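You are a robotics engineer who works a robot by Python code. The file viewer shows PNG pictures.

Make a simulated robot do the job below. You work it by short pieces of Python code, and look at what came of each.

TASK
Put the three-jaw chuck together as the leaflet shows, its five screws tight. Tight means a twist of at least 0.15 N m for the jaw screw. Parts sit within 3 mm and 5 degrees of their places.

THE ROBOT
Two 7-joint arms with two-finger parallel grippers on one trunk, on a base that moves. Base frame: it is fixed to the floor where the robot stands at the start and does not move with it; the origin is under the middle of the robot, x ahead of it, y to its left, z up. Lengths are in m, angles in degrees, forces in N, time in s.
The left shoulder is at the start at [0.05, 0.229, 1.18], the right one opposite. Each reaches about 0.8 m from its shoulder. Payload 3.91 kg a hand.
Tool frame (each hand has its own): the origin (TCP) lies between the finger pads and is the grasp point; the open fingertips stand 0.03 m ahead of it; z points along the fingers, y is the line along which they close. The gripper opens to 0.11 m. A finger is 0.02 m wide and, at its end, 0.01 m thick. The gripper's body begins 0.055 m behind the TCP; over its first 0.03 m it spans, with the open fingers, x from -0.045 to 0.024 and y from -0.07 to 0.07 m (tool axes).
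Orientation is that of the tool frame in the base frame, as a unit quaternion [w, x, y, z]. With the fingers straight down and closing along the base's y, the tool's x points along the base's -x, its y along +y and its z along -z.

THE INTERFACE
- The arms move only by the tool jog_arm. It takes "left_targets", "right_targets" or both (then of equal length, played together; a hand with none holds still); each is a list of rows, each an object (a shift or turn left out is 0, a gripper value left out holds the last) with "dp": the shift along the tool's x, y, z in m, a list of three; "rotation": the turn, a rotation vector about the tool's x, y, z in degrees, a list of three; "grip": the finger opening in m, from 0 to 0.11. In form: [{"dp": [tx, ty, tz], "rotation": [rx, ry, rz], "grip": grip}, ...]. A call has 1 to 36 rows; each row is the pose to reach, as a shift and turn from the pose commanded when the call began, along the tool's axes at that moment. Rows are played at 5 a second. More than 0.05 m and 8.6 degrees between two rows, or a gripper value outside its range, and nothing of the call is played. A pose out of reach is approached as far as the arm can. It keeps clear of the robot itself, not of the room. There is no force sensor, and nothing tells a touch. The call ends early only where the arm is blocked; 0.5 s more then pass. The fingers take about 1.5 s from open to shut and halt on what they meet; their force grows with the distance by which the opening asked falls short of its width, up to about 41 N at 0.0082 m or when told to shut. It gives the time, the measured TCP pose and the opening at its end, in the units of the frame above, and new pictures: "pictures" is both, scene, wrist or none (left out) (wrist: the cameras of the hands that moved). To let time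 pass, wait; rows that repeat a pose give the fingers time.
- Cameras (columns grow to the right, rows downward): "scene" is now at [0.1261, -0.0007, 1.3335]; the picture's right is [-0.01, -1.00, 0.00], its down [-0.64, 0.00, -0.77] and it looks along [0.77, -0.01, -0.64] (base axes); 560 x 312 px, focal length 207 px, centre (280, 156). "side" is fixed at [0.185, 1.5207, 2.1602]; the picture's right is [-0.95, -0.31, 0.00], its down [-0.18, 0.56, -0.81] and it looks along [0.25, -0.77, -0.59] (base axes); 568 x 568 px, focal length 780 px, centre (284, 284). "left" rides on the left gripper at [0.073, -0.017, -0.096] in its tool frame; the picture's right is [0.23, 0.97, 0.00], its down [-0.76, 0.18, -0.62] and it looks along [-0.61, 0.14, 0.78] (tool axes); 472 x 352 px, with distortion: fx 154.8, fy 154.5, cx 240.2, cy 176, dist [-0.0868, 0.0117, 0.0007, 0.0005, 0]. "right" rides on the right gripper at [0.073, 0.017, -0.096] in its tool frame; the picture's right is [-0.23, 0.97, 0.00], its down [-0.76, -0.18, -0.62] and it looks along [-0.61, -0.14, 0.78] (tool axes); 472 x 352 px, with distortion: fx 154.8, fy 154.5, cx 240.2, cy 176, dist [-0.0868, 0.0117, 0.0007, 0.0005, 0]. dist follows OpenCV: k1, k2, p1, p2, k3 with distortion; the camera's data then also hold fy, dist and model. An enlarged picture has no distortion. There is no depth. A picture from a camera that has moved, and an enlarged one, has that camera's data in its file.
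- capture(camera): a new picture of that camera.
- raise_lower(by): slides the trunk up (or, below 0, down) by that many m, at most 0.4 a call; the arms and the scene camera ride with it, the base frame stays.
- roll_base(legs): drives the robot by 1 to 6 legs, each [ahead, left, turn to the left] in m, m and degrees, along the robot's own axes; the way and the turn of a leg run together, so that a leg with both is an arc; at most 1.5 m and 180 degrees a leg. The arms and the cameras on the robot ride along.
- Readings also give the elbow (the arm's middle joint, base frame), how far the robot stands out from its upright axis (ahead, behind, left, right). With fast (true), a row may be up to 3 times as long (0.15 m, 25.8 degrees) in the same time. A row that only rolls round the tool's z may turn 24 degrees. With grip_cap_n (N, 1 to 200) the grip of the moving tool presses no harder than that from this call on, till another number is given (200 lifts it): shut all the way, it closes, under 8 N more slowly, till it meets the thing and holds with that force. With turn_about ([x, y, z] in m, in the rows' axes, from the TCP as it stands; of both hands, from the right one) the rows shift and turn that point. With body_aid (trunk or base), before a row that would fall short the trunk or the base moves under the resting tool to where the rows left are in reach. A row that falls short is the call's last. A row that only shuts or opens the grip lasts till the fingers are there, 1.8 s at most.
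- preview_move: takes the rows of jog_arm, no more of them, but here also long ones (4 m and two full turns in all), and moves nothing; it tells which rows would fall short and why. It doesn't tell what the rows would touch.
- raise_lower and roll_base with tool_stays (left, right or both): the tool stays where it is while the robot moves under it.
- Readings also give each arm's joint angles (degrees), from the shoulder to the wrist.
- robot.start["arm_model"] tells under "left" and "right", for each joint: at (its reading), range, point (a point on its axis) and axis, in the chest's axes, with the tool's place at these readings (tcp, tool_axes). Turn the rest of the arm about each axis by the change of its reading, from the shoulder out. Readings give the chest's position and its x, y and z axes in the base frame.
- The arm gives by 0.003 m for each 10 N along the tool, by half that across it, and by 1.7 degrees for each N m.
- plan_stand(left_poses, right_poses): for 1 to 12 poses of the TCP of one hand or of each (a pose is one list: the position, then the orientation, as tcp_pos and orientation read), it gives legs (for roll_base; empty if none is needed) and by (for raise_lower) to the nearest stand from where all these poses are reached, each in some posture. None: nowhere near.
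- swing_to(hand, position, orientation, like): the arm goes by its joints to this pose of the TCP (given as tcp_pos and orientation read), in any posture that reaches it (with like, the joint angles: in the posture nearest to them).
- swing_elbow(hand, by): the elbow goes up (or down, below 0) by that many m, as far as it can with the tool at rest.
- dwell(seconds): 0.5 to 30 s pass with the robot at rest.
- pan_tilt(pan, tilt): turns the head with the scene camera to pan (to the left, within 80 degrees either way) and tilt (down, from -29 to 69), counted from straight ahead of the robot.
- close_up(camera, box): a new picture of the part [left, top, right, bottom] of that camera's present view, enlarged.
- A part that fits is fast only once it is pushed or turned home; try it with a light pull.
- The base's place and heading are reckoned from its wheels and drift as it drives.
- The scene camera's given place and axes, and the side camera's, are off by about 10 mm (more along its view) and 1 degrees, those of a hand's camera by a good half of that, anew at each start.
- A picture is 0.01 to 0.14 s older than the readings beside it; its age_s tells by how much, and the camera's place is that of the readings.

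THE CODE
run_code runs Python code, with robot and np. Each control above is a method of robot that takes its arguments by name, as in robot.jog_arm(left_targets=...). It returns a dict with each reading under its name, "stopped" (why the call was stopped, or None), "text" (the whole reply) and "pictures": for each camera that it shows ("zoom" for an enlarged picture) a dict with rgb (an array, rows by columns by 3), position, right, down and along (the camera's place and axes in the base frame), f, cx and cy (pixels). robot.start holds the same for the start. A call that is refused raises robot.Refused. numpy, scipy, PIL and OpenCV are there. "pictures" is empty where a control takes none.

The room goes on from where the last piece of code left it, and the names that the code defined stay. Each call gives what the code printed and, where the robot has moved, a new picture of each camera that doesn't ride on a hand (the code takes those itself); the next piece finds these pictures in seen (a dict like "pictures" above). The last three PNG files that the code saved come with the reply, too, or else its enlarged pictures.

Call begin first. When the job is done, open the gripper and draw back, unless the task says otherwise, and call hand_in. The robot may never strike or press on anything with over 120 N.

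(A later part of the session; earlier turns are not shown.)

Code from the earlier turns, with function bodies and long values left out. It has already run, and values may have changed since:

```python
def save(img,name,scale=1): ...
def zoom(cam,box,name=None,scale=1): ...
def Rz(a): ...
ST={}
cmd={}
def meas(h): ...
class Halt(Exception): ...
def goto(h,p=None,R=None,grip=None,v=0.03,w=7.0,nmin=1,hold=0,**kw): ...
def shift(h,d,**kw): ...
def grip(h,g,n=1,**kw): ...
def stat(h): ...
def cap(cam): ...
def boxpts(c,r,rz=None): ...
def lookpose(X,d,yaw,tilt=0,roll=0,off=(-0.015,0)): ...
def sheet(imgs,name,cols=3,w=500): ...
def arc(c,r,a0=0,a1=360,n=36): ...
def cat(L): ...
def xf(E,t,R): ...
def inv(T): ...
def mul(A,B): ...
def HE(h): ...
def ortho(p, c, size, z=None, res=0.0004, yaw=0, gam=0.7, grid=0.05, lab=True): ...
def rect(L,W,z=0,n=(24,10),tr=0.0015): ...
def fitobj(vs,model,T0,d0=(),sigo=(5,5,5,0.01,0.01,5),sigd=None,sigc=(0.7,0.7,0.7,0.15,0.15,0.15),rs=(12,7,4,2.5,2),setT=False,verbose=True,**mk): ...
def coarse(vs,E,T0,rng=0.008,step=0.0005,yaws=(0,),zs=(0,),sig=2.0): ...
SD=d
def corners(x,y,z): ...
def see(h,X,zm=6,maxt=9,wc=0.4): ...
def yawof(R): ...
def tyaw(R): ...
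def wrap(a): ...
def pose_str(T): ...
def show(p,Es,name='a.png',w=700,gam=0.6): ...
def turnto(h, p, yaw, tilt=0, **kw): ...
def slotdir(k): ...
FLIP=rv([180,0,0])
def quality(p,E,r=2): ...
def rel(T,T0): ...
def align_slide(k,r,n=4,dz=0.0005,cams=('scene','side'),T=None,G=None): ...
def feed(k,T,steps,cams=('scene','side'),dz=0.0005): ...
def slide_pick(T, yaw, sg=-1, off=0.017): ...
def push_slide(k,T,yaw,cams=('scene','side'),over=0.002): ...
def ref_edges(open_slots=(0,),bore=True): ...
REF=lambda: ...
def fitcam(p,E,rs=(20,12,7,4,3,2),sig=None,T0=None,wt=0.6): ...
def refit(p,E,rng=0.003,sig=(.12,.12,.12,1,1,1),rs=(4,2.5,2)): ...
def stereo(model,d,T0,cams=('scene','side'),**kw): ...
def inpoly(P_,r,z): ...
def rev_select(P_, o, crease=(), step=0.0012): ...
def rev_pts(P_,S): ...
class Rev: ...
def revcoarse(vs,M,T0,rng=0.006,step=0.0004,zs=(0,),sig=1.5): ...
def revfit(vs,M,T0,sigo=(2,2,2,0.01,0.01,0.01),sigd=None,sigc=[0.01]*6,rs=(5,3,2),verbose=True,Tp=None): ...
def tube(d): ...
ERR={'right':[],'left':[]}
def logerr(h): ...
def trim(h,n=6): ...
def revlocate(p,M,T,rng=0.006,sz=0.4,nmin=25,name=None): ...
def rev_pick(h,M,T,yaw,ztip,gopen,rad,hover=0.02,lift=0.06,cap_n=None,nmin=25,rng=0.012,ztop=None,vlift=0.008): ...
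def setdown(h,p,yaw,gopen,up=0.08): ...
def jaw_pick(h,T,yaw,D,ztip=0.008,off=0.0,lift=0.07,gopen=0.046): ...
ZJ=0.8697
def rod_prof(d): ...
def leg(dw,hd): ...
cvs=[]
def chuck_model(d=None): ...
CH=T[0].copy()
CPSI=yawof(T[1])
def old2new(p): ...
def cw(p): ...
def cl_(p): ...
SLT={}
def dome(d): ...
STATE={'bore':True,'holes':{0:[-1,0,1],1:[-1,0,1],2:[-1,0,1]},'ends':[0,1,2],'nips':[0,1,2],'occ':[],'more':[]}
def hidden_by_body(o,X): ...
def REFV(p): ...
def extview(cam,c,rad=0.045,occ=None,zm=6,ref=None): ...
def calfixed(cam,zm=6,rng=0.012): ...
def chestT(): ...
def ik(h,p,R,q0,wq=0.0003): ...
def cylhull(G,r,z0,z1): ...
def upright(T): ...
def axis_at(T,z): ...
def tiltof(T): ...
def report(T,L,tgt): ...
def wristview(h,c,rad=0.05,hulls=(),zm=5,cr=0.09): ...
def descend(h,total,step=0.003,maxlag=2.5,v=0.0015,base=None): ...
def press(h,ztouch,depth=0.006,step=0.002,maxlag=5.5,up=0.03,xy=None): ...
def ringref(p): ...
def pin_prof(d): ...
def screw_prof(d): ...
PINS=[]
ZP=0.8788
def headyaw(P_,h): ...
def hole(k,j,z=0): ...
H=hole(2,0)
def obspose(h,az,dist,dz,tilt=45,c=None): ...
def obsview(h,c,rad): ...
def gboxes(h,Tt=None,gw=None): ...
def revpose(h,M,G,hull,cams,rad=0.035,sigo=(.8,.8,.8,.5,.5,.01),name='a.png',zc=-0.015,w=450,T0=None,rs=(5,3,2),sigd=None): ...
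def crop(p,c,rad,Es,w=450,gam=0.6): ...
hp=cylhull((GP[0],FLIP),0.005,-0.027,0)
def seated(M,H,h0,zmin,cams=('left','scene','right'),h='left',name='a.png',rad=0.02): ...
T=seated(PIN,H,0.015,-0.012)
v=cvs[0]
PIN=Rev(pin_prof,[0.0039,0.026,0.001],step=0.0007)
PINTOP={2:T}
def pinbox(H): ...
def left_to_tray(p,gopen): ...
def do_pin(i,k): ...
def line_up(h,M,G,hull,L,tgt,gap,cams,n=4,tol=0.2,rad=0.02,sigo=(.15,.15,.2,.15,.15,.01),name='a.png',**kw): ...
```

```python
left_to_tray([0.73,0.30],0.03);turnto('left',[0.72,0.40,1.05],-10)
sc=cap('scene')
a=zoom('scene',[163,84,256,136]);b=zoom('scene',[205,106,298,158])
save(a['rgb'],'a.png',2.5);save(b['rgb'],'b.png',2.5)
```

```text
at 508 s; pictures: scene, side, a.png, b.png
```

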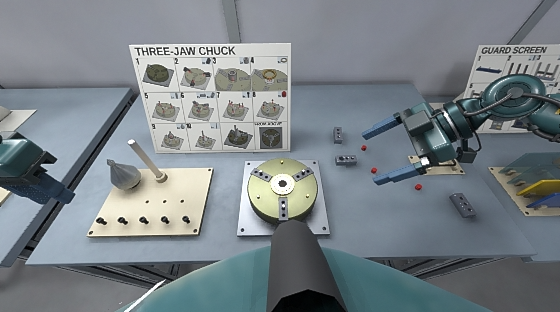

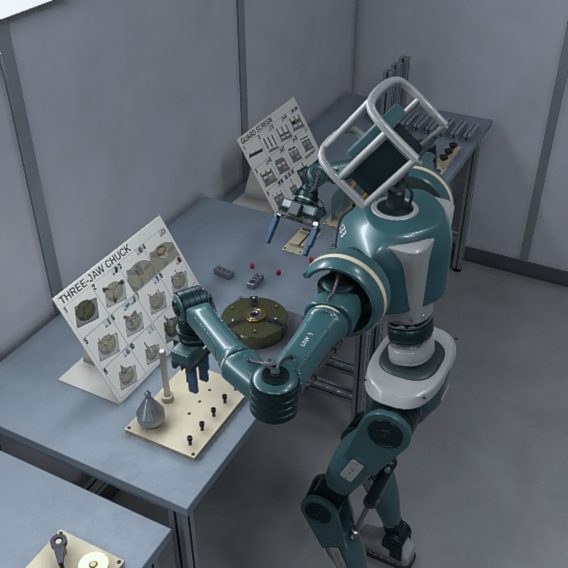

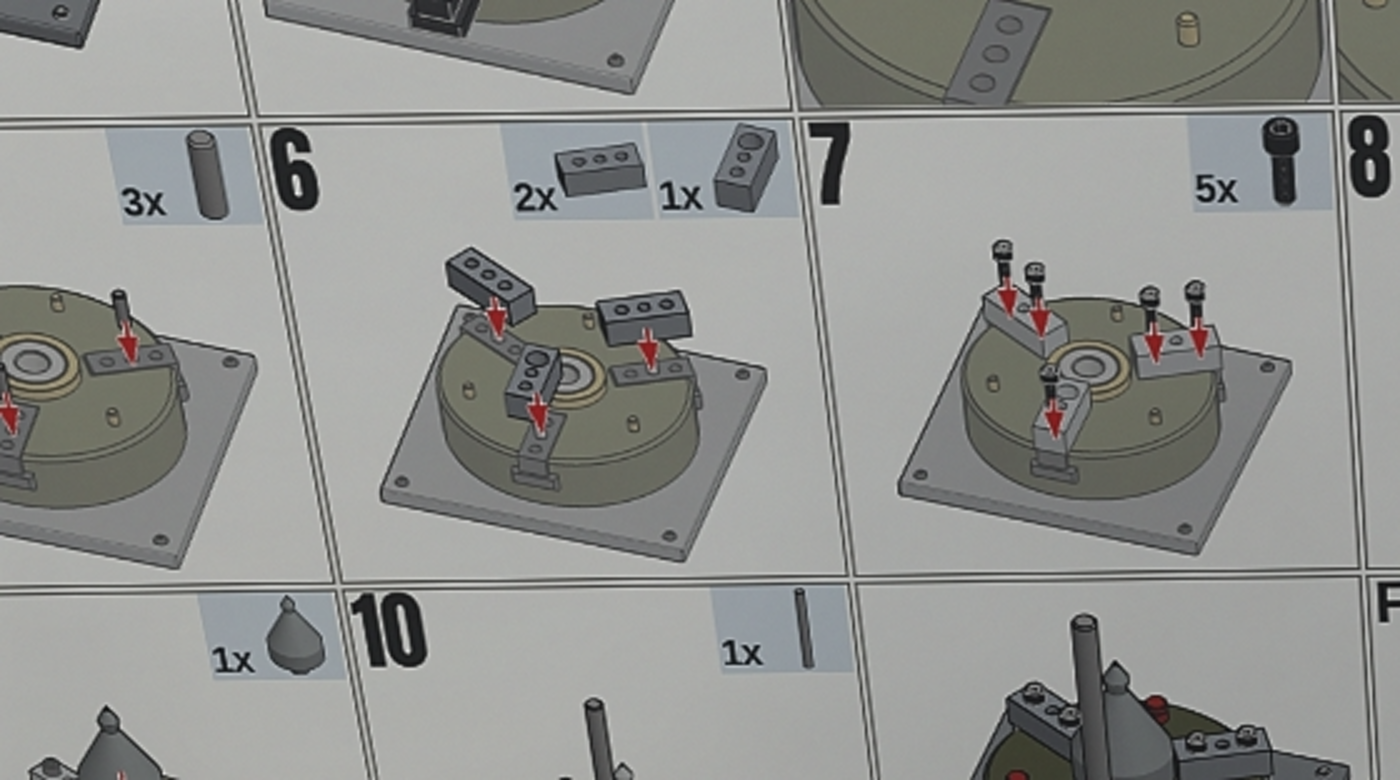

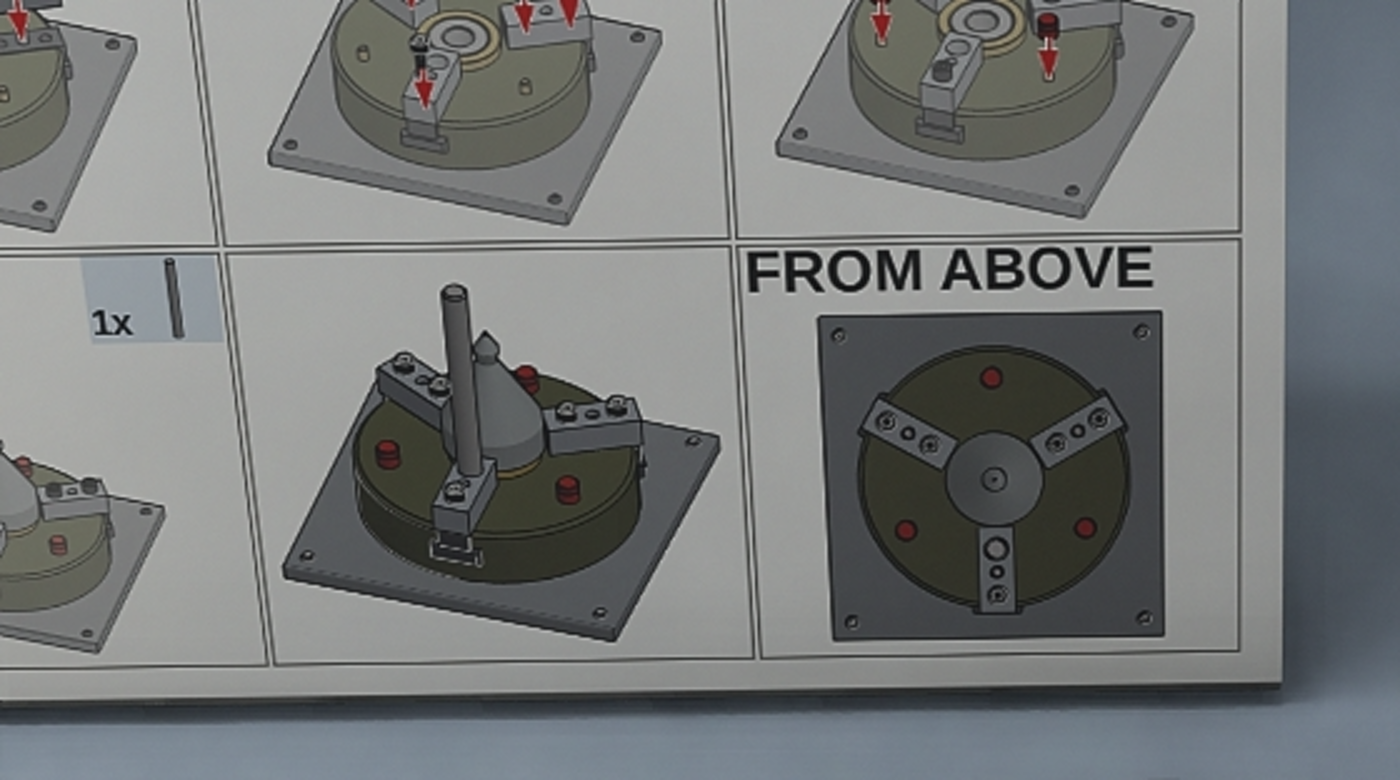

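```python
def block_edges(d):
    L,W,pt,r=d[:4];r2=d[4] if len(d)>4 else r;off=d[5] if len(d)>5 else 0
    return cat([xf(rect(L,W),np.array([off,0,0]),np.eye(3)),arc([-pt,0,0],r,n=16),arc([0,0,0],r,n=16),arc([pt,0,0],r2,n=16)])
turnto('right',[0.70,-0.25,1.03],-285,0);turnto('right',[0.78,-0.25,0.99],-200)
def survey_jaw(p0,ax,D,yaws):
    vs=[]
    for y in yaws:
        turnto('right',[*p0[:2],0.955],y);logerr('right');vs.append(see('right',boxpts(p0,0.042,0.01),wc=0.2))
    T=coarse(vs,block_edges(D),(p0,Rz(ax)),rng=0.008,yaws=np.arange(-3,3.1,1),zs=(-.001,0,.001))
    T,d=fitobj(vs,block_edges,T,D,sigo=(3,3,1,.01,.01,2),sigd=1,rs=(8,5,3,2),setT=True);print(pose_str(T),d*1000)
    return T,d,[ortho(v,T[0],(0.07,0.034),res=0.00012,yaw=yawof(T[1]),grid=0) for v in vs]
D0=np.array([0.0585,0.0235,0.01585,0.0045,0.0045,0.0])
TJ1,JD1,i1=survey_jaw(old2new([0.9165,-0.2275,ZJ]),-17.5,D0,[-200,-110,-20])
TJS,JDS,i2=survey_jaw(old2new([0.81,-0.215,ZJ]),80,np.r_[D0[:4],0.0081,0.001],[-20,-100,-190])
save(np.hstack(i1+i2),'a.png')
```

```text
coarse 0.59 [-1.5  1.  -1. ] -1.0
  fit n [116, 116, 116] / 116 med px [0.21, 0.17, 0.27] d [-0.29  0.02  0.2   0.    0.    0.66]
p=[ 913.12 -231.8   868.94] yaw=-17.84 tilt=[0. 0.] [58.9956 23.6159 15.9373  4.4913  4.6045  1.0929]
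  coarse 0.69 [ 1.5  0.  -1. ] 0.0
  fit n [116, 114, 116] / 116 med px [0.21, 0.32, 0.18] d [0.36 0.21 0.05 0.   0.   0.09]
p=[ 810.35 -219.37  868.79] yaw=80.09 tilt=[0. 0.] [58.7884 23.294  15.9873  4.6421  8.2529  1.0065]
at 527 s; pictures: scene, side, a.png
```

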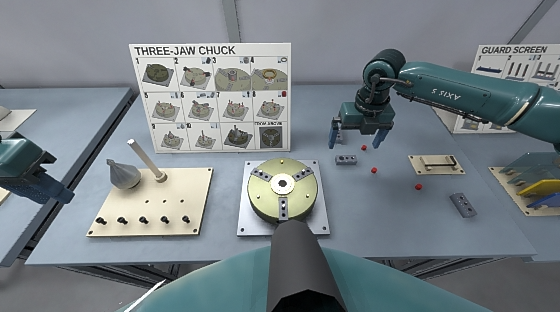

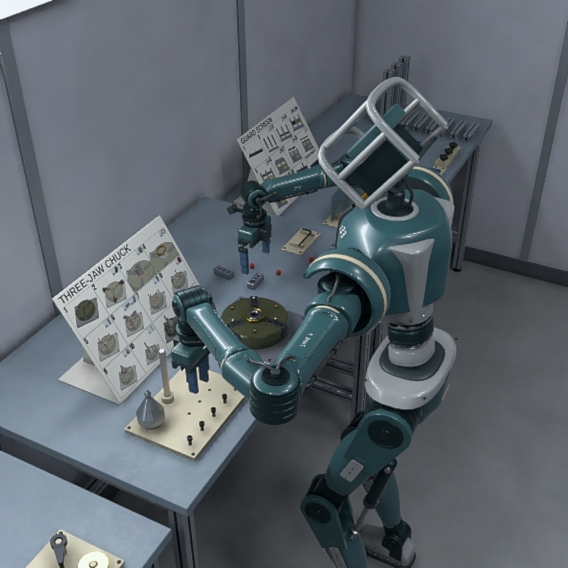

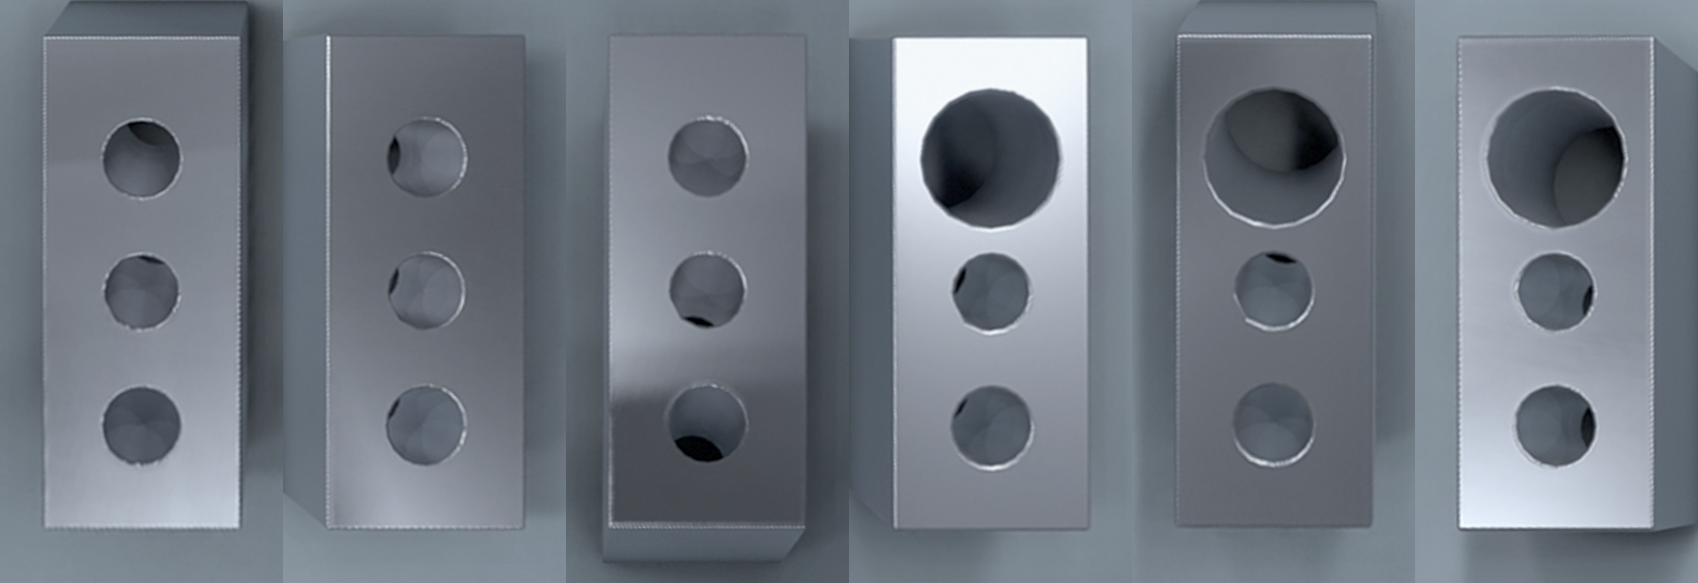

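```python
JD=np.array([0.0589,0.0235,0.0159,0.0045,0.0045,0.00105]);JDS=np.r_[JD[:4],0.0082,0.00105];JH=0.0197;ZJ=0.869
trim('right',6)
def jawpose(k,dz=0): return hole(k,0,JH+dz),SLT[k][1]@Rz(180)
def hullJ(G): return [corners([-.03,.031],[-.012,.012],[-.0205,0])@G[1].T+G[0]]
def jawbox(T): return (T,np.array([-.0284,-.0118,-JH]),np.array([.0305,.0118,-0.0002]))
def jaw_meas(k,G,D,cams,name='a.png',T0=None,sigo=(1,1,1,.3,.3,.4),rs=(5,3,2)):
    tool=meas('right');T=mul(tool,G) if T0 is None else T0;vs=[]
    if 'right' in cams:
        pw=wristview('right',T[0],0.045,hulls=hullJ(G) if T0 is None else ());tool=pw['tool'];vs.append(pw)
        if T0 is None: T=mul(tool,G)
    for c in cams:
        if c=='right': continue
        STATE['occ'].append(jawbox(T))
        try: p=extview(c,T[0],0.045)
        finally: STATE['occ'].pop()
        p['occ']=gboxes('right',tool)+STATE['occ'];vs.append(p)
    T=fitobj(vs,block_edges,T,D,sigo=sigo,sigc=[.01]*6,rs=rs)[0];E=xf(block_edges(D),*T)
    if name: sheet([crop(v,T[0]-[0,0,0.015],0.05,[REFV(v),E],400) for v in vs],name,len(vs),400)
    jaw_meas.G=mul(inv(tool),T);print('  jaw rel',rel(T,jawpose(k)),'inhand',np.round(jaw_meas.G[0]*1000,2));return T
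def jaw_fetch(T,pyaw,D,k,yaw,via):
    G=jaw_pick('right',T,pyaw,D,lift=0.105)
    if not 0.021<ST['right_grip_width']<0.026: raise Halt('no jaw')
    for p_,y_ in via: turnto('right',p_,y_)
    Td=mul(jawpose(k,0.016+0.005),inv(G));assert abs(wrap(tyaw(Td[1])-yaw))<3,tyaw(Td[1])
    turnto('right',[*Td[0][:2],0.995],yaw);goto('right',Td[0],Td[1],v=0.012,hold=1);stat('right');return G
G=jaw_fetch(TJ1,-17.8,JD,2,CPSI-120,[([0.80,-0.15,0.995],-60)])
T=jaw_meas(2,G,JD,('right','scene','side'))
```

```text
trim [-0.24  0.08  0.6   0.1   0.07  0.05]
  coarse 0.52 [0. 0. 0.] 0
  fit n [105] / 116 med px [0.36] d [-0.5   0.36  0.85  0.    0.    0.07]
  quality 0.63 of 116
  coarse 0.48 [0. 0. 0.] 0
  fit n [111] / 116 med px [0.43] d [ 0.09 -0.22  0.03  0.    0.   -0.11]
  quality 0.74 of 116
in tool p=[ 0.42  0.61 17.64] yaw=-179.87 tilt=[-0.03  0.1 ]
grip 0.0234
right p [ 0.912  -0.2323  0.9909] err [-0.41 -1.56 -1.6 ] [ 0.11 -0.02  0.04] g 0.0234 q [83.9, 25.1, -87.3, 58.5, -94.7, 87.1, -138.9] el [0.6306, -0.3323, 1.2004] t 538.3
right p [0.7816 0.0391 0.9611] err [0.86 0.82 0.03] [-0.1  -0.05 -0.04] g 0.0234 q [77.5, 6.1, -88.7, 86.5, -102.5, 89.3, 20.5] el [0.6609, -0.2375, 1.1591] t 543.5
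  wrist ref n=108 med=0.12 [ 1.16  0.52 -0.4  -0.1  -0.02 -0.  ]
  fit n [81, 56, 61] / 116 med px [0.44, 0.14, 0.54] d [ 0.01  0.04 -0.33 -0.39 -0.13  0.03]
  jaw rel [-1.16  0.55 20.27  0.43 -0.28  0.03] inhand [ 0.03 -0.02 17.97]
at 543 s; pictures: scene, side, b.png, a.png
```

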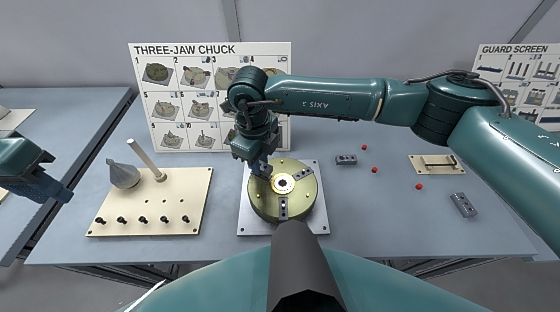

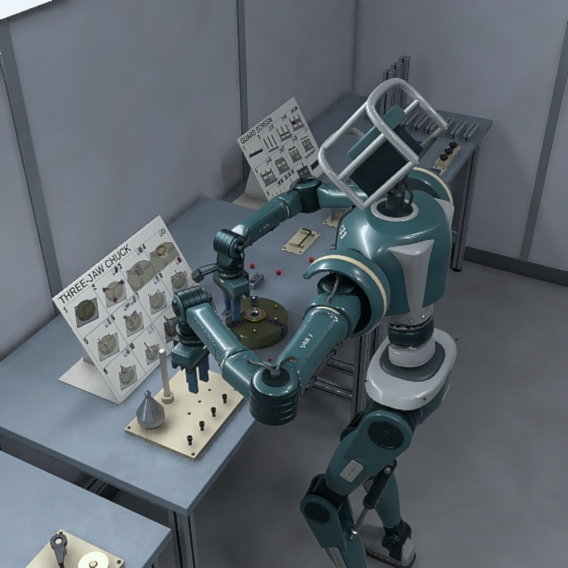

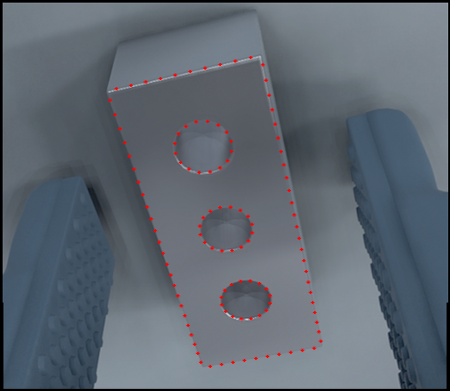

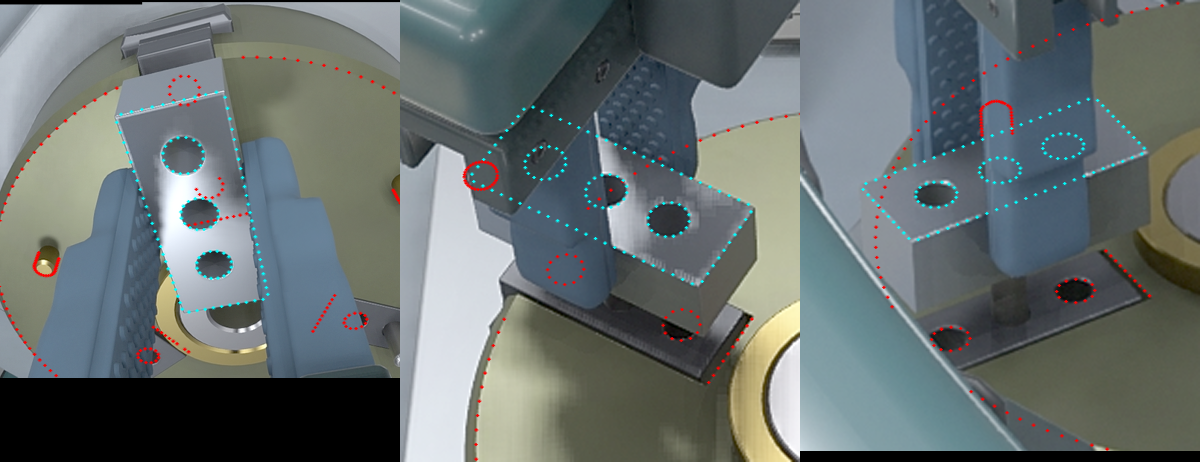

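```python
JT={}
def jaw_seat(k,G,D,T,cams=('right','scene','side')):
    off=np.r_[(PINTOP[k][0]-hole(k,0))[:2],0]
    for i in range(4):
        Td=jawpose(k,0.018);Td=(Td[0]+off,Td[1]);e=(T[0]-Td[0])
        if np.hypot(*e[:2])<0.0005 and abs(rel(T,Td)[5])<0.4: break
        dy=rel(T,Td)[5]
        goto('right',cmd['right'][0]-e*[0.7,0.7,1],Rz(-dy*0.8 if abs(dy)>0.3 else 0)@cmd['right'][1],hold=1);T=jaw_meas(k,G,D,cams,name=None)
    z=rel(T,jawpose(k))[2]/1000
    d_,lag=descend('right',z-0.010,step=0.0025,base=0,maxlag=3)
    T=jaw_meas(k,G,D,cams,name=None);e=T[0]-jawpose(k)[0]
    if e[2]>0.0135: raise Halt('jaw not on pin')
    shift('right',[-e[0]*.8,-e[1]*.8,0])
    d_,lag=descend('right',e[2]+0.002,step=0.003,base=0,maxlag=3.5)
    T=jaw_meas(k,G,D,cams,name=None);e=rel(T,jawpose(k))
    if e[2]>1.2: raise Halt('jaw not down')
    grip('right',0.036,2);shift('right',[0,0,0.03],v=0.01,hold=1)
    T=jaw_meas(k,G,D,cams,T0=jawpose(k));JT[k]=T
    STATE['holes'][k]=[];STATE['ends'].remove(k);STATE['occ'].append(jawbox(T));return T
T=jaw_seat(2,jaw_meas.G,JD,T)
```

```text
descend 10.3 lags [-0.8, 0.0, -1.3, -2.1, -1.9]
  wrist ref n=96 med=0.12 [ 1.6  -0.13 -0.57 -0.09  0.04  0.04]
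  fit n [81, 56, 62] / 116 med px [0.46, 0.15, 0.49] d [-0.04 -0.07 -0.1  -0.36 -0.15 -0.08]
  jaw rel [-0.86  1.31  9.73  0.72 -0.49 -0.01] inhand [-0.04 -0.01 18.07]
descend 11.7 lags [-0.9, 0.4, -0.9, 0.3]
  wrist ref n=99 med=0.19 [ 1.12 -0.99  1.51 -0.15 -0.1  -0.  ]
  fit n [81, 55, 62] / 116 med px [0.33, 0.15, 0.56] d [-0.03 -0.05 -0.11 -0.24 -0.15 -0.05]
  jaw rel [ 0.76  0.49  0.06  0.8  -0.36 -0.02] inhand [-0.02 -0.01 18.08]
  wrist ref n=114 med=0.20 [ 0.74 -0.99 -0.2  -0.1  -0.13 -0.05]
  fit n [115, 67, 70] / 116 med px [0.35, 0.23, 0.53] d [-0.06 -0.86  0.14 -0.54 -0.37 -0.04]
  jaw rel [ 0.69  0.51  0.14  0.63 -0.17 -0.04] inhand [ 0.27  0.23 46.31]
at 552 s; pictures: scene, side, a.png
```

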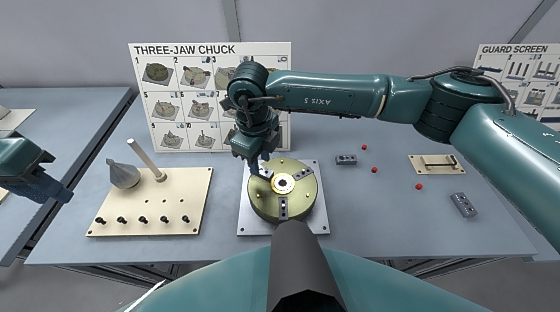

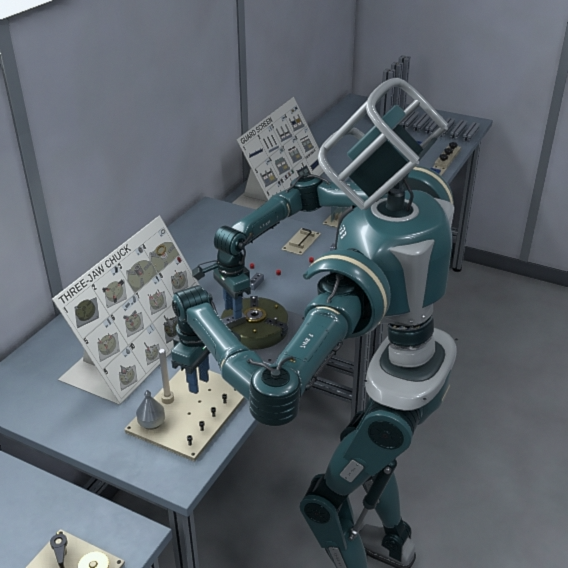

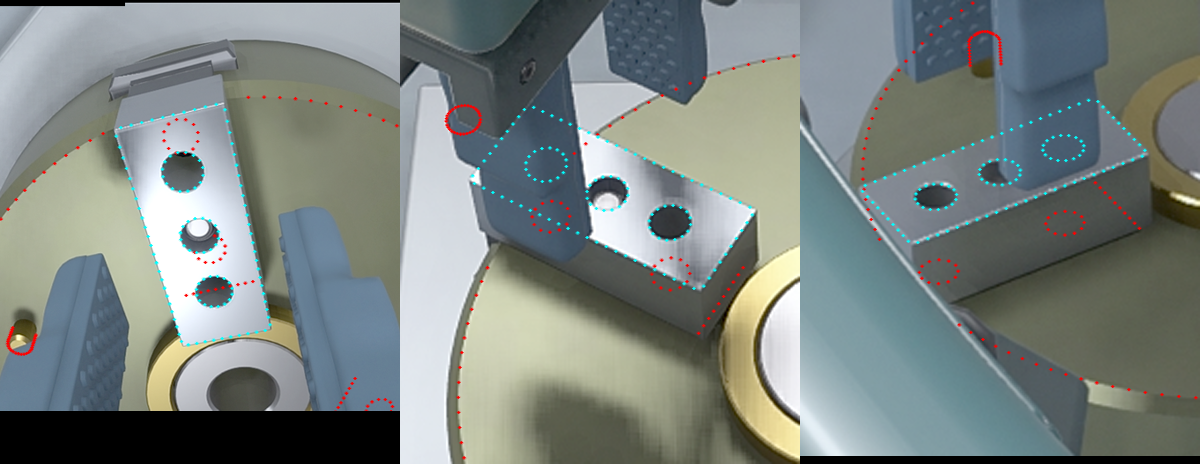

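```python
def jaw_center(k,G,D,cams,n=6,T=None):
    for i in range(n):
        if T is None: T=jaw_meas(k,G,D,cams,name=None)
        e=rel(T,jawpose(k));d=T[0]-(jawpose(k)[0]+slotdir(k)*0.0001)
        if np.hypot(*d[:2])<(0.22+0.04*i)/1000 and abs(e[5])<0.35: break
        goto('right',cmd['right'][0]-np.r_[d[:2]*0.8,0],Rz(-e[5]*0.8 if abs(e[5])>0.25 else 0)@cmd['right'][1],hold=1);T=None
def jaw_release(k,G,D,cams):
    grip('right',0.036,2);shift('right',[0,0,0.03],v=0.01,hold=1)
    T=jaw_meas(k,G,D,cams,T0=jawpose(k));JT[k]=T;return T
STATE['occ'].pop()
cams=('right','scene','side')
goto('right',JT[2][0]+[0,0,0.018],hold=1,v=0.008);print(grip('right',0.0,2))
G=(np.array([0,0,0.018]),Rz(180)@FLIP)
jaw_center(2,G,JD,cams);T=jaw_release(2,G,JD,cams);STATE['occ'].append(jawbox(T))
```

```text
0.0236
  wrist ref n=98 med=0.19 [ 0.25 -0.09 -0.66 -0.16 -0.07 -0.02]
  fit n [81, 55, 60] / 116 med px [0.3, 0.18, 0.61] d [-0.03 -0.02  0.64 -0.44 -0.02 -0.03]
  jaw rel [ 0.66  0.8   0.11  0.45 -0.4  -0.06] inhand [-0.03 -0.01 17.36]
  wrist ref n=98 med=0.20 [ 0.35 -0.95 -0.64 -0.14 -0.06  0.  ]
  fit n [80, 55, 60] / 116 med px [0.27, 0.18, 0.67] d [-0.04 -0.02  0.61 -0.48  0.01 -0.03]
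  jaw rel [ 0.65  0.78  0.1   0.43 -0.45 -0.03] inhand [-0.04 -0.02 17.39]
  wrist ref n=96 med=0.13 [ 0.64 -1.03 -0.61 -0.17 -0.08  0.02]
  fit n [81, 56, 59] / 116 med px [0.33, 0.17, 0.56] d [-0.01 -0.02  0.61 -0.37 -0.11  0.03]
  jaw rel [-0.1   0.46  0.13  0.5  -0.29  0.04] inhand [-0.02  0.01 17.39]
  wrist ref n=94 med=0.13 [ 0.92 -1.12 -0.61 -0.15 -0.1   0.02]
  fit n [81, 56, 60] / 116 med px [0.32, 0.17, 0.52] d [-0.02 -0.03  0.59 -0.43 -0.09 -0.  ]
  jaw rel [-0.2   0.37  0.12  0.52 -0.33  0.02] inhand [-0.04  0.01 17.41]
  wrist ref n=96 med=0.13 [ 1.15 -1.14 -0.6  -0.17 -0.06  0.04]
  fit n [81, 56, 60] / 116 med px [0.33, 0.14, 0.54] d [-0.01 -0.01  0.62 -0.38 -0.04  0.03]
  jaw rel [-0.26  0.25  0.15  0.43 -0.35  0.07] inhand [-0.02  0.   17.38]
  wrist ref n=103 med=0.18 [ 0.69 -1.1  -0.18 -0.14 -0.12 -0.06]
  fit n [116, 68, 81] / 116 med px [0.38, 0.24, 0.5] d [ 0.39 -0.03  0.   -0.64 -0.4  -0.08]
  jaw rel [-0.23  0.32  0.    0.72 -0.23 -0.08] inhand [ 0.21  0.35 47.95]
at 558 s; pictures: scene, side, a.png
```

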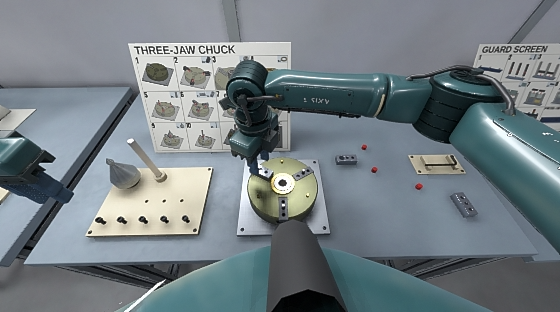

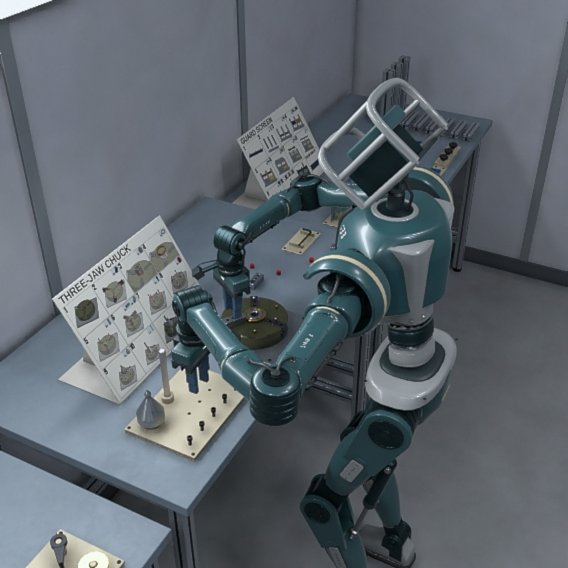

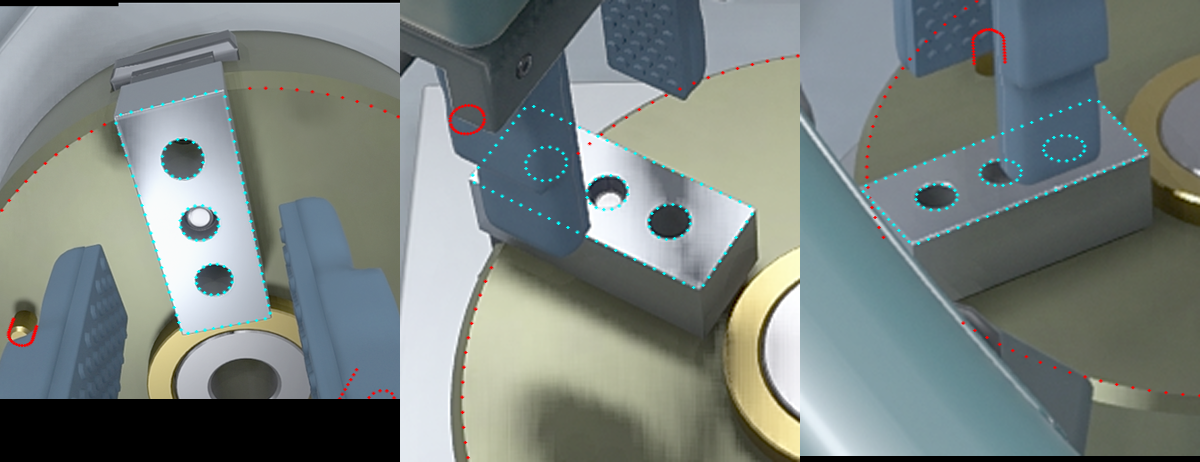

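```python
def jaw_seat(k,G,D,T,cams=('right','scene','side')):
    off=np.r_[(PINTOP[k][0]-hole(k,0))[:2],0]
    for i in range(4):
        Td=jawpose(k,0.018);Td=(Td[0]+off,Td[1]);e=(T[0]-Td[0])
        if np.hypot(*e[:2])<0.0005 and abs(rel(T,Td)[5])<0.4: break
        dy=rel(T,Td)[5]
        goto('right',cmd['right'][0]-e*[0.7,0.7,1],Rz(-dy*0.8 if abs(dy)>0.3 else 0)@cmd['right'][1],hold=1);T=jaw_meas(k,G,D,cams,name=None)
    z=rel(T,jawpose(k))[2]/1000
    d_,lag=descend('right',z-0.010,step=0.0025,base=0,maxlag=3)
    T=jaw_meas(k,G,D,cams,name=None);e=T[0]-jawpose(k)[0]
    if e[2]>0.0135: raise Halt('jaw not on pin')
    shift('right',[-e[0]*.8,-e[1]*.8,0])
    d_,lag=descend('right',e[2]+0.0008,step=0.003,base=0,maxlag=3.5)
    T=jaw_meas(k,G,D,cams,name=None);e=rel(T,jawpose(k))
    if e[2]>1.2: raise Halt('jaw not down')
    jaw_center(k,G,D,cams,T=T);T=jaw_release(k,G,D,cams)
    STATE['holes'][k]=[];STATE['ends'].remove(k);STATE['occ'].append(jawbox(T));return T
turnto('right',[0.77,0.0,1.0],-120,grip=0.046);turnto('right',[0.70,-0.30,1.0],-100)
p=extview('scene',np.array([0.615,-0.452,ZJ]),0.05,ref=False)
T=coarse([p],block_edges(JD),(np.array([0.615,-0.452,ZJ]),Rz(0)),rng=0.012,step=0.001,yaws=np.arange(-30,31,2));print(pose_str(T))
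TJ2,JD2,i1=survey_jaw(T[0],yawof(T[1]),np.r_[JD[:5],0],[-190,-110,-30]);save(np.hstack(i1),'a.png',0.7)
```

```text
coarse 0.53 [ 0. -4.  0.] -4
p=[ 615. -456.  869.] yaw=-4.00 tilt=[0. 0.]
  coarse 0.56 [0.5 1.  1. ] -2.0
  fit n [116, 107, 109] / 116 med px [0.13, 0.36, 0.19] d [-0.43  0.3   0.15  0.    0.    0.04]
p=[ 615.07 -454.7   870.15] yaw=-5.96 tilt=[0. 0.] [58.7595 23.294  15.9133  4.6378  4.7117  1.248 ]
at 569 s; pictures: scene, side, a.png
```

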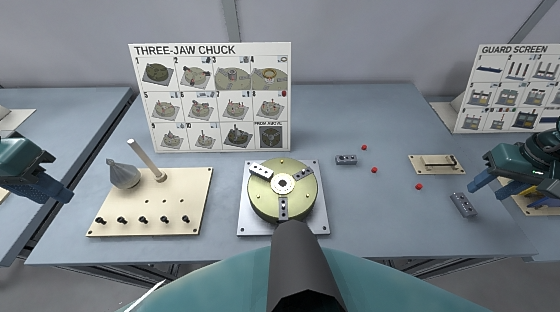

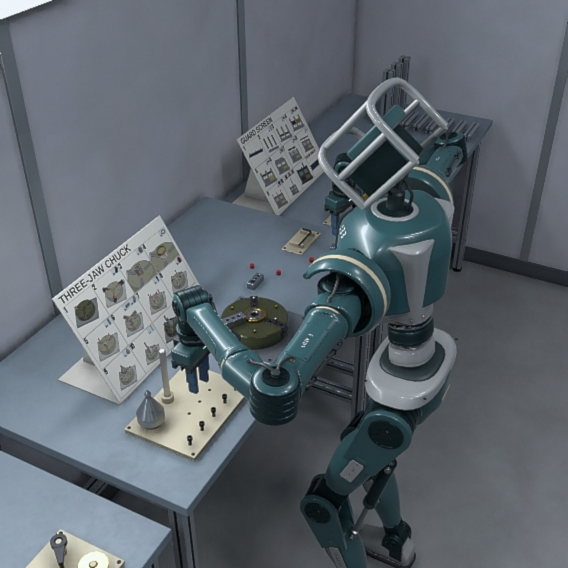

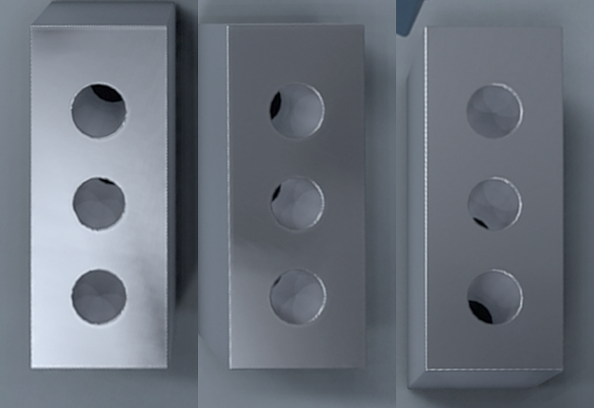

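```python
G=jaw_fetch((np.r_[TJ2[0][:2],0.8696],TJ2[1]),-186,JD,1,CPSI-60,[([0.70,-0.25,0.995],-120)])
T=jaw_meas(1,G,JD,cams,name=None);T=jaw_seat(1,jaw_meas.G,JD,T)
```

```text
coarse 0.76 [-1.  -0.5  0. ] 0
  fit n [114] / 116 med px [0.29] d [ 0.21  0.39 -0.47  0.    0.    0.08]
  quality 0.75 of 116
  coarse 0.8 [0.5 0.5 0. ] 0.5
  fit n [108] / 116 med px [0.27] d [-0.61  0.21 -1.04  0.    0.   -0.23]
  quality 0.78 of 116
in tool p=[-0.45 -1.59 19.45] yaw=-0.40 tilt=[0.02 0.1 ]
grip 0.0235
right p [ 0.6138 -0.4544  0.9942] err [-0.2  -1.22  1.7 ] [-0.23  0.01 -0.2 ] g 0.0235 q [57.2, 92.8, -66.6, 111.1, -92.1, 80.8, 14.8] el [0.3167, -0.4794, 1.2347] t 579.4
right p [ 0.7624 -0.0689  0.9618] err [ 0.94  0.01 -1.01] [-0.16 -0.03 -0.35] g 0.0235 q [69.8, 24.9, -79.3, 101.6, -107.6, 95.4, -45.4] el [0.6122, -0.3279, 1.1272] t 584.6
  wrist ref n=193 med=0.14 [ 1.44 -0.45 -1.17 -0.09 -0.04 -0.21]
  fit n [83, 61, 106] / 116 med px [0.33, 0.24, 0.52] d [-0.27  0.99  1.76 -0.22  0.01  0.06]
  jaw rel [ 0.09 -1.29 21.59  0.07  0.3  -0.15] inhand [ 1.02  0.08 17.68]
  wrist ref n=192 med=0.14 [ 1.18  0.22 -0.41 -0.1  -0.06 -0.21]
  fit n [83, 61, 108] / 116 med px [0.29, 0.19, 0.5] d [-0.01 -0.01  0.03  0.02 -0.02 -0.  ]
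  jaw rel [ 0.64 -0.51 18.8   0.02  0.31 -0.15] inhand [ 1.02  0.07 17.65]
  wrist ref n=193 med=0.13 [ 1.16 -0.29 -0.53 -0.11 -0.06 -0.2 ]
  fit n [83, 61, 107] / 116 med px [0.36, 0.18, 0.53] d [ 0.03  0.03  0.06  0.05  0.08 -0.08]
  jaw rel [-0.36 -0.17 17.9   0.12  0.25 -0.22] inhand [ 1.04  0.12 17.63]
descend 7.9 lags [-1.5, -0.4, -1.5, -1.1]
  wrist ref n=192 med=0.15 [ 0.62 -0.94 -0.26 -0.1  -0.03 -0.21]
  fit n [83, 61, 109] / 116 med px [0.32, 0.16, 0.53] d [ 0.01  0.04  0.07 -0.    0.07 -0.02]
  jaw rel [-0.78  0.59 10.28  0.15  0.29 -0.18] inhand [ 1.05  0.1  17.62]
descend 11.1 lags [-1.1, -0.3, -0.9, 1.1]
  wrist ref n=181 med=0.16 [ 1.23 -0.55  1.22  0.05 -0.14 -0.19]
  fit n [83, 60, 111] / 116 med px [0.35, 0.16, 0.47] d [ 0.01  0.01  0.03  0.01  0.05 -0.04]
  jaw rel [ 0.01 -0.63  0.65 -0.03  0.17 -0.18] inhand [ 1.02  0.09 17.65]
  wrist ref n=181 med=0.17 [ 1.6  -0.26  1.24  0.02 -0.19 -0.23]
  fit n [83, 60, 112] / 116 med px [0.39, 0.24, 0.5] d [ 0.03 -0.01  0.02  0.06  0.08 -0.05]
  jaw rel [ 0.03 -0.6   0.65 -0.05  0.16 -0.22] inhand [ 1.    0.11 17.67]
  wrist ref n=181 med=0.18 [ 1.8  -0.19  1.25  0.05 -0.21 -0.23]
  fit n [83, 61, 113] / 116 med px [0.39, 0.12, 0.51] d [ 0.02  0.01  0.04  0.05  0.06 -0.07]
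  jaw rel [-0.04 -0.34  0.69 -0.1   0.16 -0.24] inhand [ 1.03  0.1  17.64]
  wrist ref n=182 med=0.17 [ 2.   -0.09  1.25  0.04 -0.2  -0.23]
  fit n [83, 60, 112] / 116 med px [0.36, 0.18, 0.47] d [ 0.01  0.02  0.06  0.07  0.02 -0.05]
  jaw rel [-0.05 -0.28  0.71 -0.13  0.16 -0.23] inhand [ 1.04  0.1  17.62]
  wrist ref n=196 med=0.16 [ 0.79 -1.37 -0.95  0.02 -0.22 -0.28]
  fit n [115, 76, 113] / 116 med px [0.34, 0.12, 0.6] d [ 0.26 -0.08  0.55 -0.44  0.08 -0.32]
  jaw rel [-0.16 -0.22  0.55  0.22  0.38 -0.32] inhand [ 1.77  1.49 45.58]
at 595 s; pictures: scene, side, b.png, a.png
```

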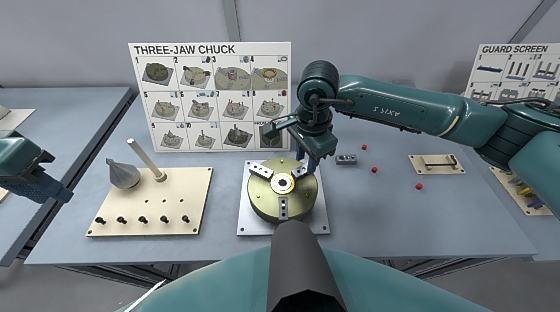

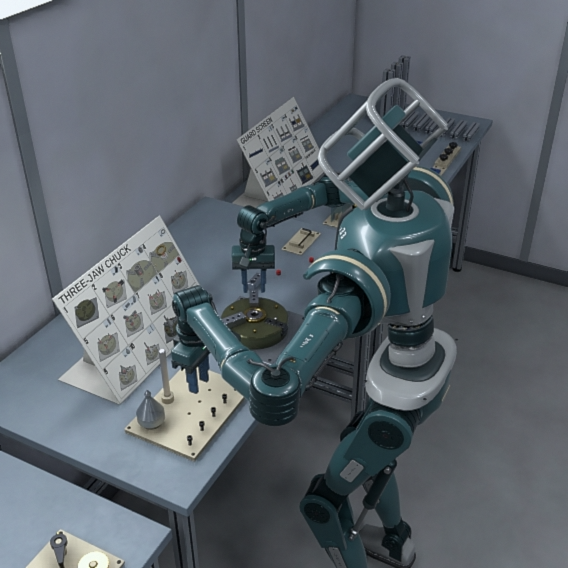

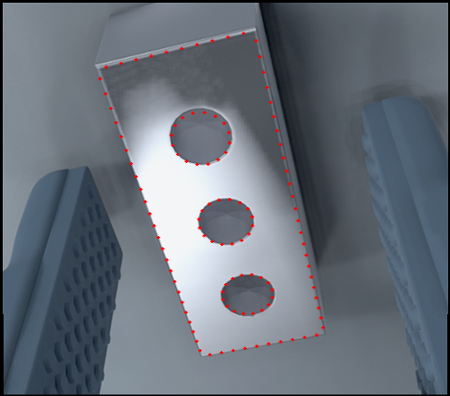

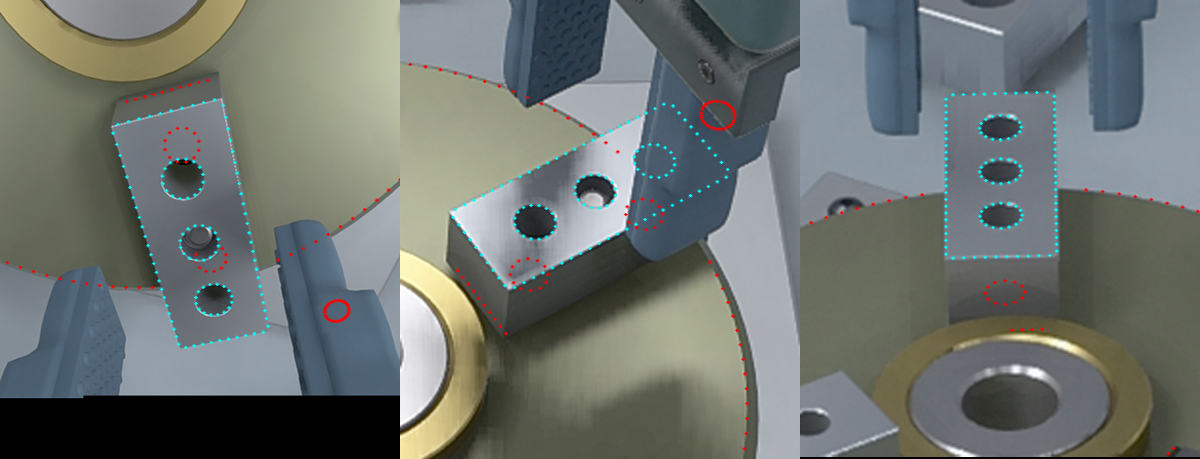

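```python
turnto('right',[0.78,-0.12,0.995],-100)
G=jaw_fetch((np.r_[TJS[0][:2],0.869],TJS[1]),-100,JDS,0,CPSI-180,[([0.72,-0.08,0.995],-160)])
cams=('right','side')
T=jaw_meas(0,G,JDS,cams,name=None);T=jaw_seat(0,jaw_meas.G,JDS,T,cams)
```

```text
coarse 0.48 [-1.  0.  0.] 0
  fit n [105] / 116 med px [0.34] d [ 0.19  0.48  0.69  0.    0.   -0.23]
  quality 0.72 of 116
  coarse 0.51 [0.5 0.5 0. ] 0
  fit n [110] / 116 med px [0.38] d [0.1  0.21 0.56 0.   0.   0.16]
  quality 0.74 of 116
in tool p=[ 1.54  0.23 16.86] yaw=-0.26 tilt=[0.12 0.06]
grip 0.0235
right p [ 0.8109 -0.2163  0.9923] err [ 0.87  1.12 -0.2 ] [ 0.06 -0.25 -0.08] g 0.0235 q [71.8, 39.9, -72.2, 93.0, -103.7, 96.2, -39.7] el [0.5678, -0.3959, 1.1513] t 604.2
right p [0.6787 0.002  0.9582] err [ 0.91  0.76 -1.94] [-0.02 -0.23 -0.24] g 0.0235 q [70.4, 17.9, -86.1, 114.3, -108.2, 95.4, 94.9] el [0.6353, -0.2938, 1.1251] t 608.7
  wrist ref n=198 med=0.17 [ 0.98 -0.36 -1.97  0.06 -0.17 -0.22]
  fit n [80, 64] / 116 med px [0.24, 0.44] d [-0.77  0.15 -1.22 -0.32  0.34  0.18]
  jaw rel [ 0.29 -0.15 17.81 -0.29  0.12 -0.04] inhand [-0.79 -0.01 18.08]
  wrist ref n=198 med=0.21 [ 0.49 -0.13 -1.66  0.07 -0.14 -0.25]
  fit n [81, 64] / 116 med px [0.23, 0.43] d [-0.06  0.03 -0.08 -0.17  0.12  0.02]
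  jaw rel [-0.83 -0.27 18.23 -0.47  0.24 -0.06] inhand [-0.85 -0.03 18.15]
descend 8.2 lags [-0.4, -0.3, -0.8, -0.1]
  wrist ref n=196 med=0.21 [-0.03  0.45 -0.26  0.08 -0.15 -0.25]
  fit n [79, 63] / 116 med px [0.21, 0.49] d [-0.01  0.06 -0.02 -0.17  0.1  -0.07]
  jaw rel [-1.39  0.25 11.47 -0.45  0.22 -0.13] inhand [-0.81 -0.06 18.09]
descend 12.3 lags [-1.0, -0.5, -0.4, 0.0, 0.3]
  wrist ref n=188 med=0.26 [ 0.25 -0.02  0.82  0.02 -0.16 -0.25]
  fit n [79, 64] / 116 med px [0.21, 0.34] d [-0.09  0.09 -0.06 -0.11  0.36 -0.05]
  jaw rel [ 0.01 -0.36  0.24 -0.5   0.46 -0.12] inhand [-0.89 -0.08 18.13]
  wrist ref n=187 med=0.22 [ 0.38  0.14  0.81 -0.08 -0.15 -0.24]
  fit n [79, 64] / 116 med px [0.19, 0.4] d [-0.07  0.08 -0.05 -0.03  0.36 -0.07]
  jaw rel [ 0.03  0.08  0.24 -0.52  0.47 -0.13] inhand [-0.87 -0.08 18.12]
  wrist ref n=199 med=0.22 [ 0.21 -0.11 -0.49 -0.02 -0.13 -0.27]
  fit n [114, 75] / 116 med px [0.19, 0.48] d [ 0.11  0.21  0.18 -0.54  0.6  -0.25]
  jaw rel [ 0.07  0.23  0.18 -0.64  0.5  -0.25] inhand [-0.77 -0.49 46.88]
at 618 s; pictures: scene, side, b.png, a.png
```

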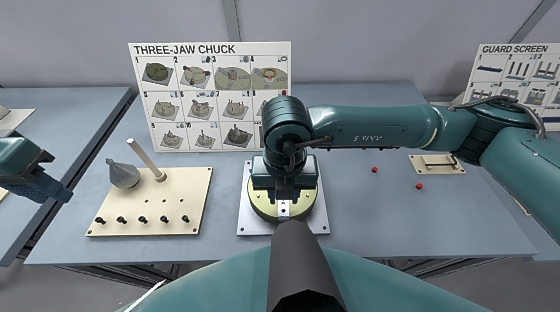

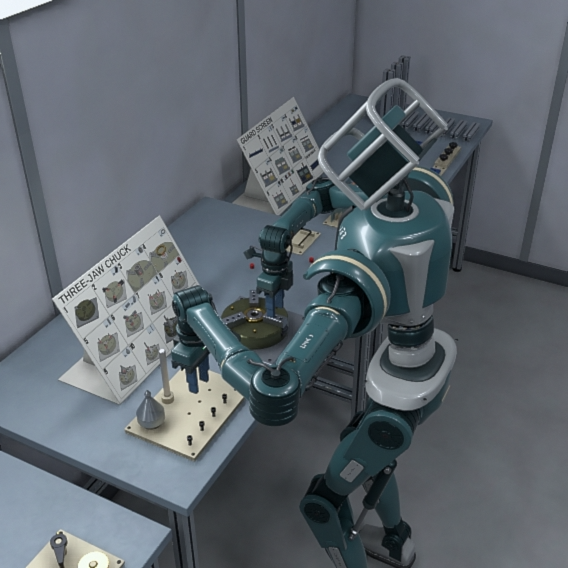

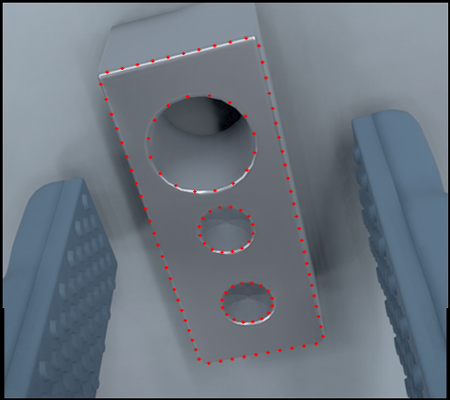

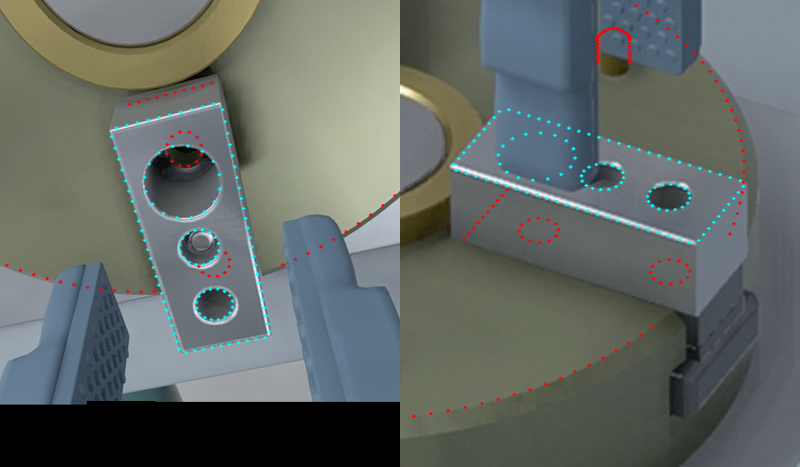

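```python
ERR['right'].clear()
def survey(specs,h='right',zm=5,rad=0.11,c=None):
    vs=[];c=CH+[0,0,0.02] if c is None else c
    for d_,yaw in specs:
        turnto(h,lookpose(c,d_,yaw)[0],yaw,grip=0.11);logerr(h)
        p=see(h,boxpts(CH+[0,0,0.01],rad,0.015),zm,maxt=9,wc=0.3);p['occ']=list(STATE['occ']);T,d,n,e=refit(p,REFV(p));p['T']=T;vs.append(p);print('  ',n,round(e,2),np.round(d,2))
    return vs
shift('right',[0,0,0.03])
jv=survey([(0.085,-190),(0.085,-110),(0.085,-30),(0.085,40)])
for v in jv: v['occ']=[]
for k in range(3):
    T,d=fitobj(jv,block_edges,JT[k],JDS if k==0 else JD,sigo=(1,1,1,.01,.01,1),sigc=[.01]*6,rs=(4,3,2));JT[k]=T;print(k,rel(T,jawpose(k)),cl_(T[0]))
v=jv[1];show(v,[REFV(v)]+[xf(block_edges(JDS if k==0 else JD),*JT[k]) for k in range(3)],w=900)
trim('right',4)
```

```text
309 0.18 [-0.11  0.04  0.06 -0.41 -0.78  0.32]
   255 0.15 [-0.03  0.09  0.05 -0.5   0.06 -0.29]
   259 0.16 [-0.1   0.14 -0.08 -0.43 -0.41 -0.29]
   298 0.14 [-0.06 -0.04 -0.01  0.31 -0.52  0.4 ]
  fit n [116, 98, 116, 116] / 116 med px [0.36, 0.67, 0.38, 0.26] d [ 0.09 -0.1   0.17  0.    0.    0.28]
0 [ 0.18  0.15  0.35 -0.64  0.49  0.03] [-62.87   0.11  20.65]
  fit n [116, 116, 109, 116] / 116 med px [0.29, 0.47, 0.27, 0.26] d [ 0.12 -0.03 -0.22  0.    0.    0.04]
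1 [-0.23 -0.32  0.33  0.22  0.38 -0.28] [ 32.05 -54.43  20.71]
  fit n [112, 116, 74, 114] / 116 med px [0.7, 0.45, 0.35, 0.31] d [ 0.01  0.05  0.22  0.    0.   -0.07]
2 [-0.27  0.29  0.22  0.72 -0.23 -0.15] [32.18 54.61 20.67]
trim [-0.46 -1.16 -0.8  -0.16 -0.04  0.17]
at 628 s; pictures: scene, side, a.png
```

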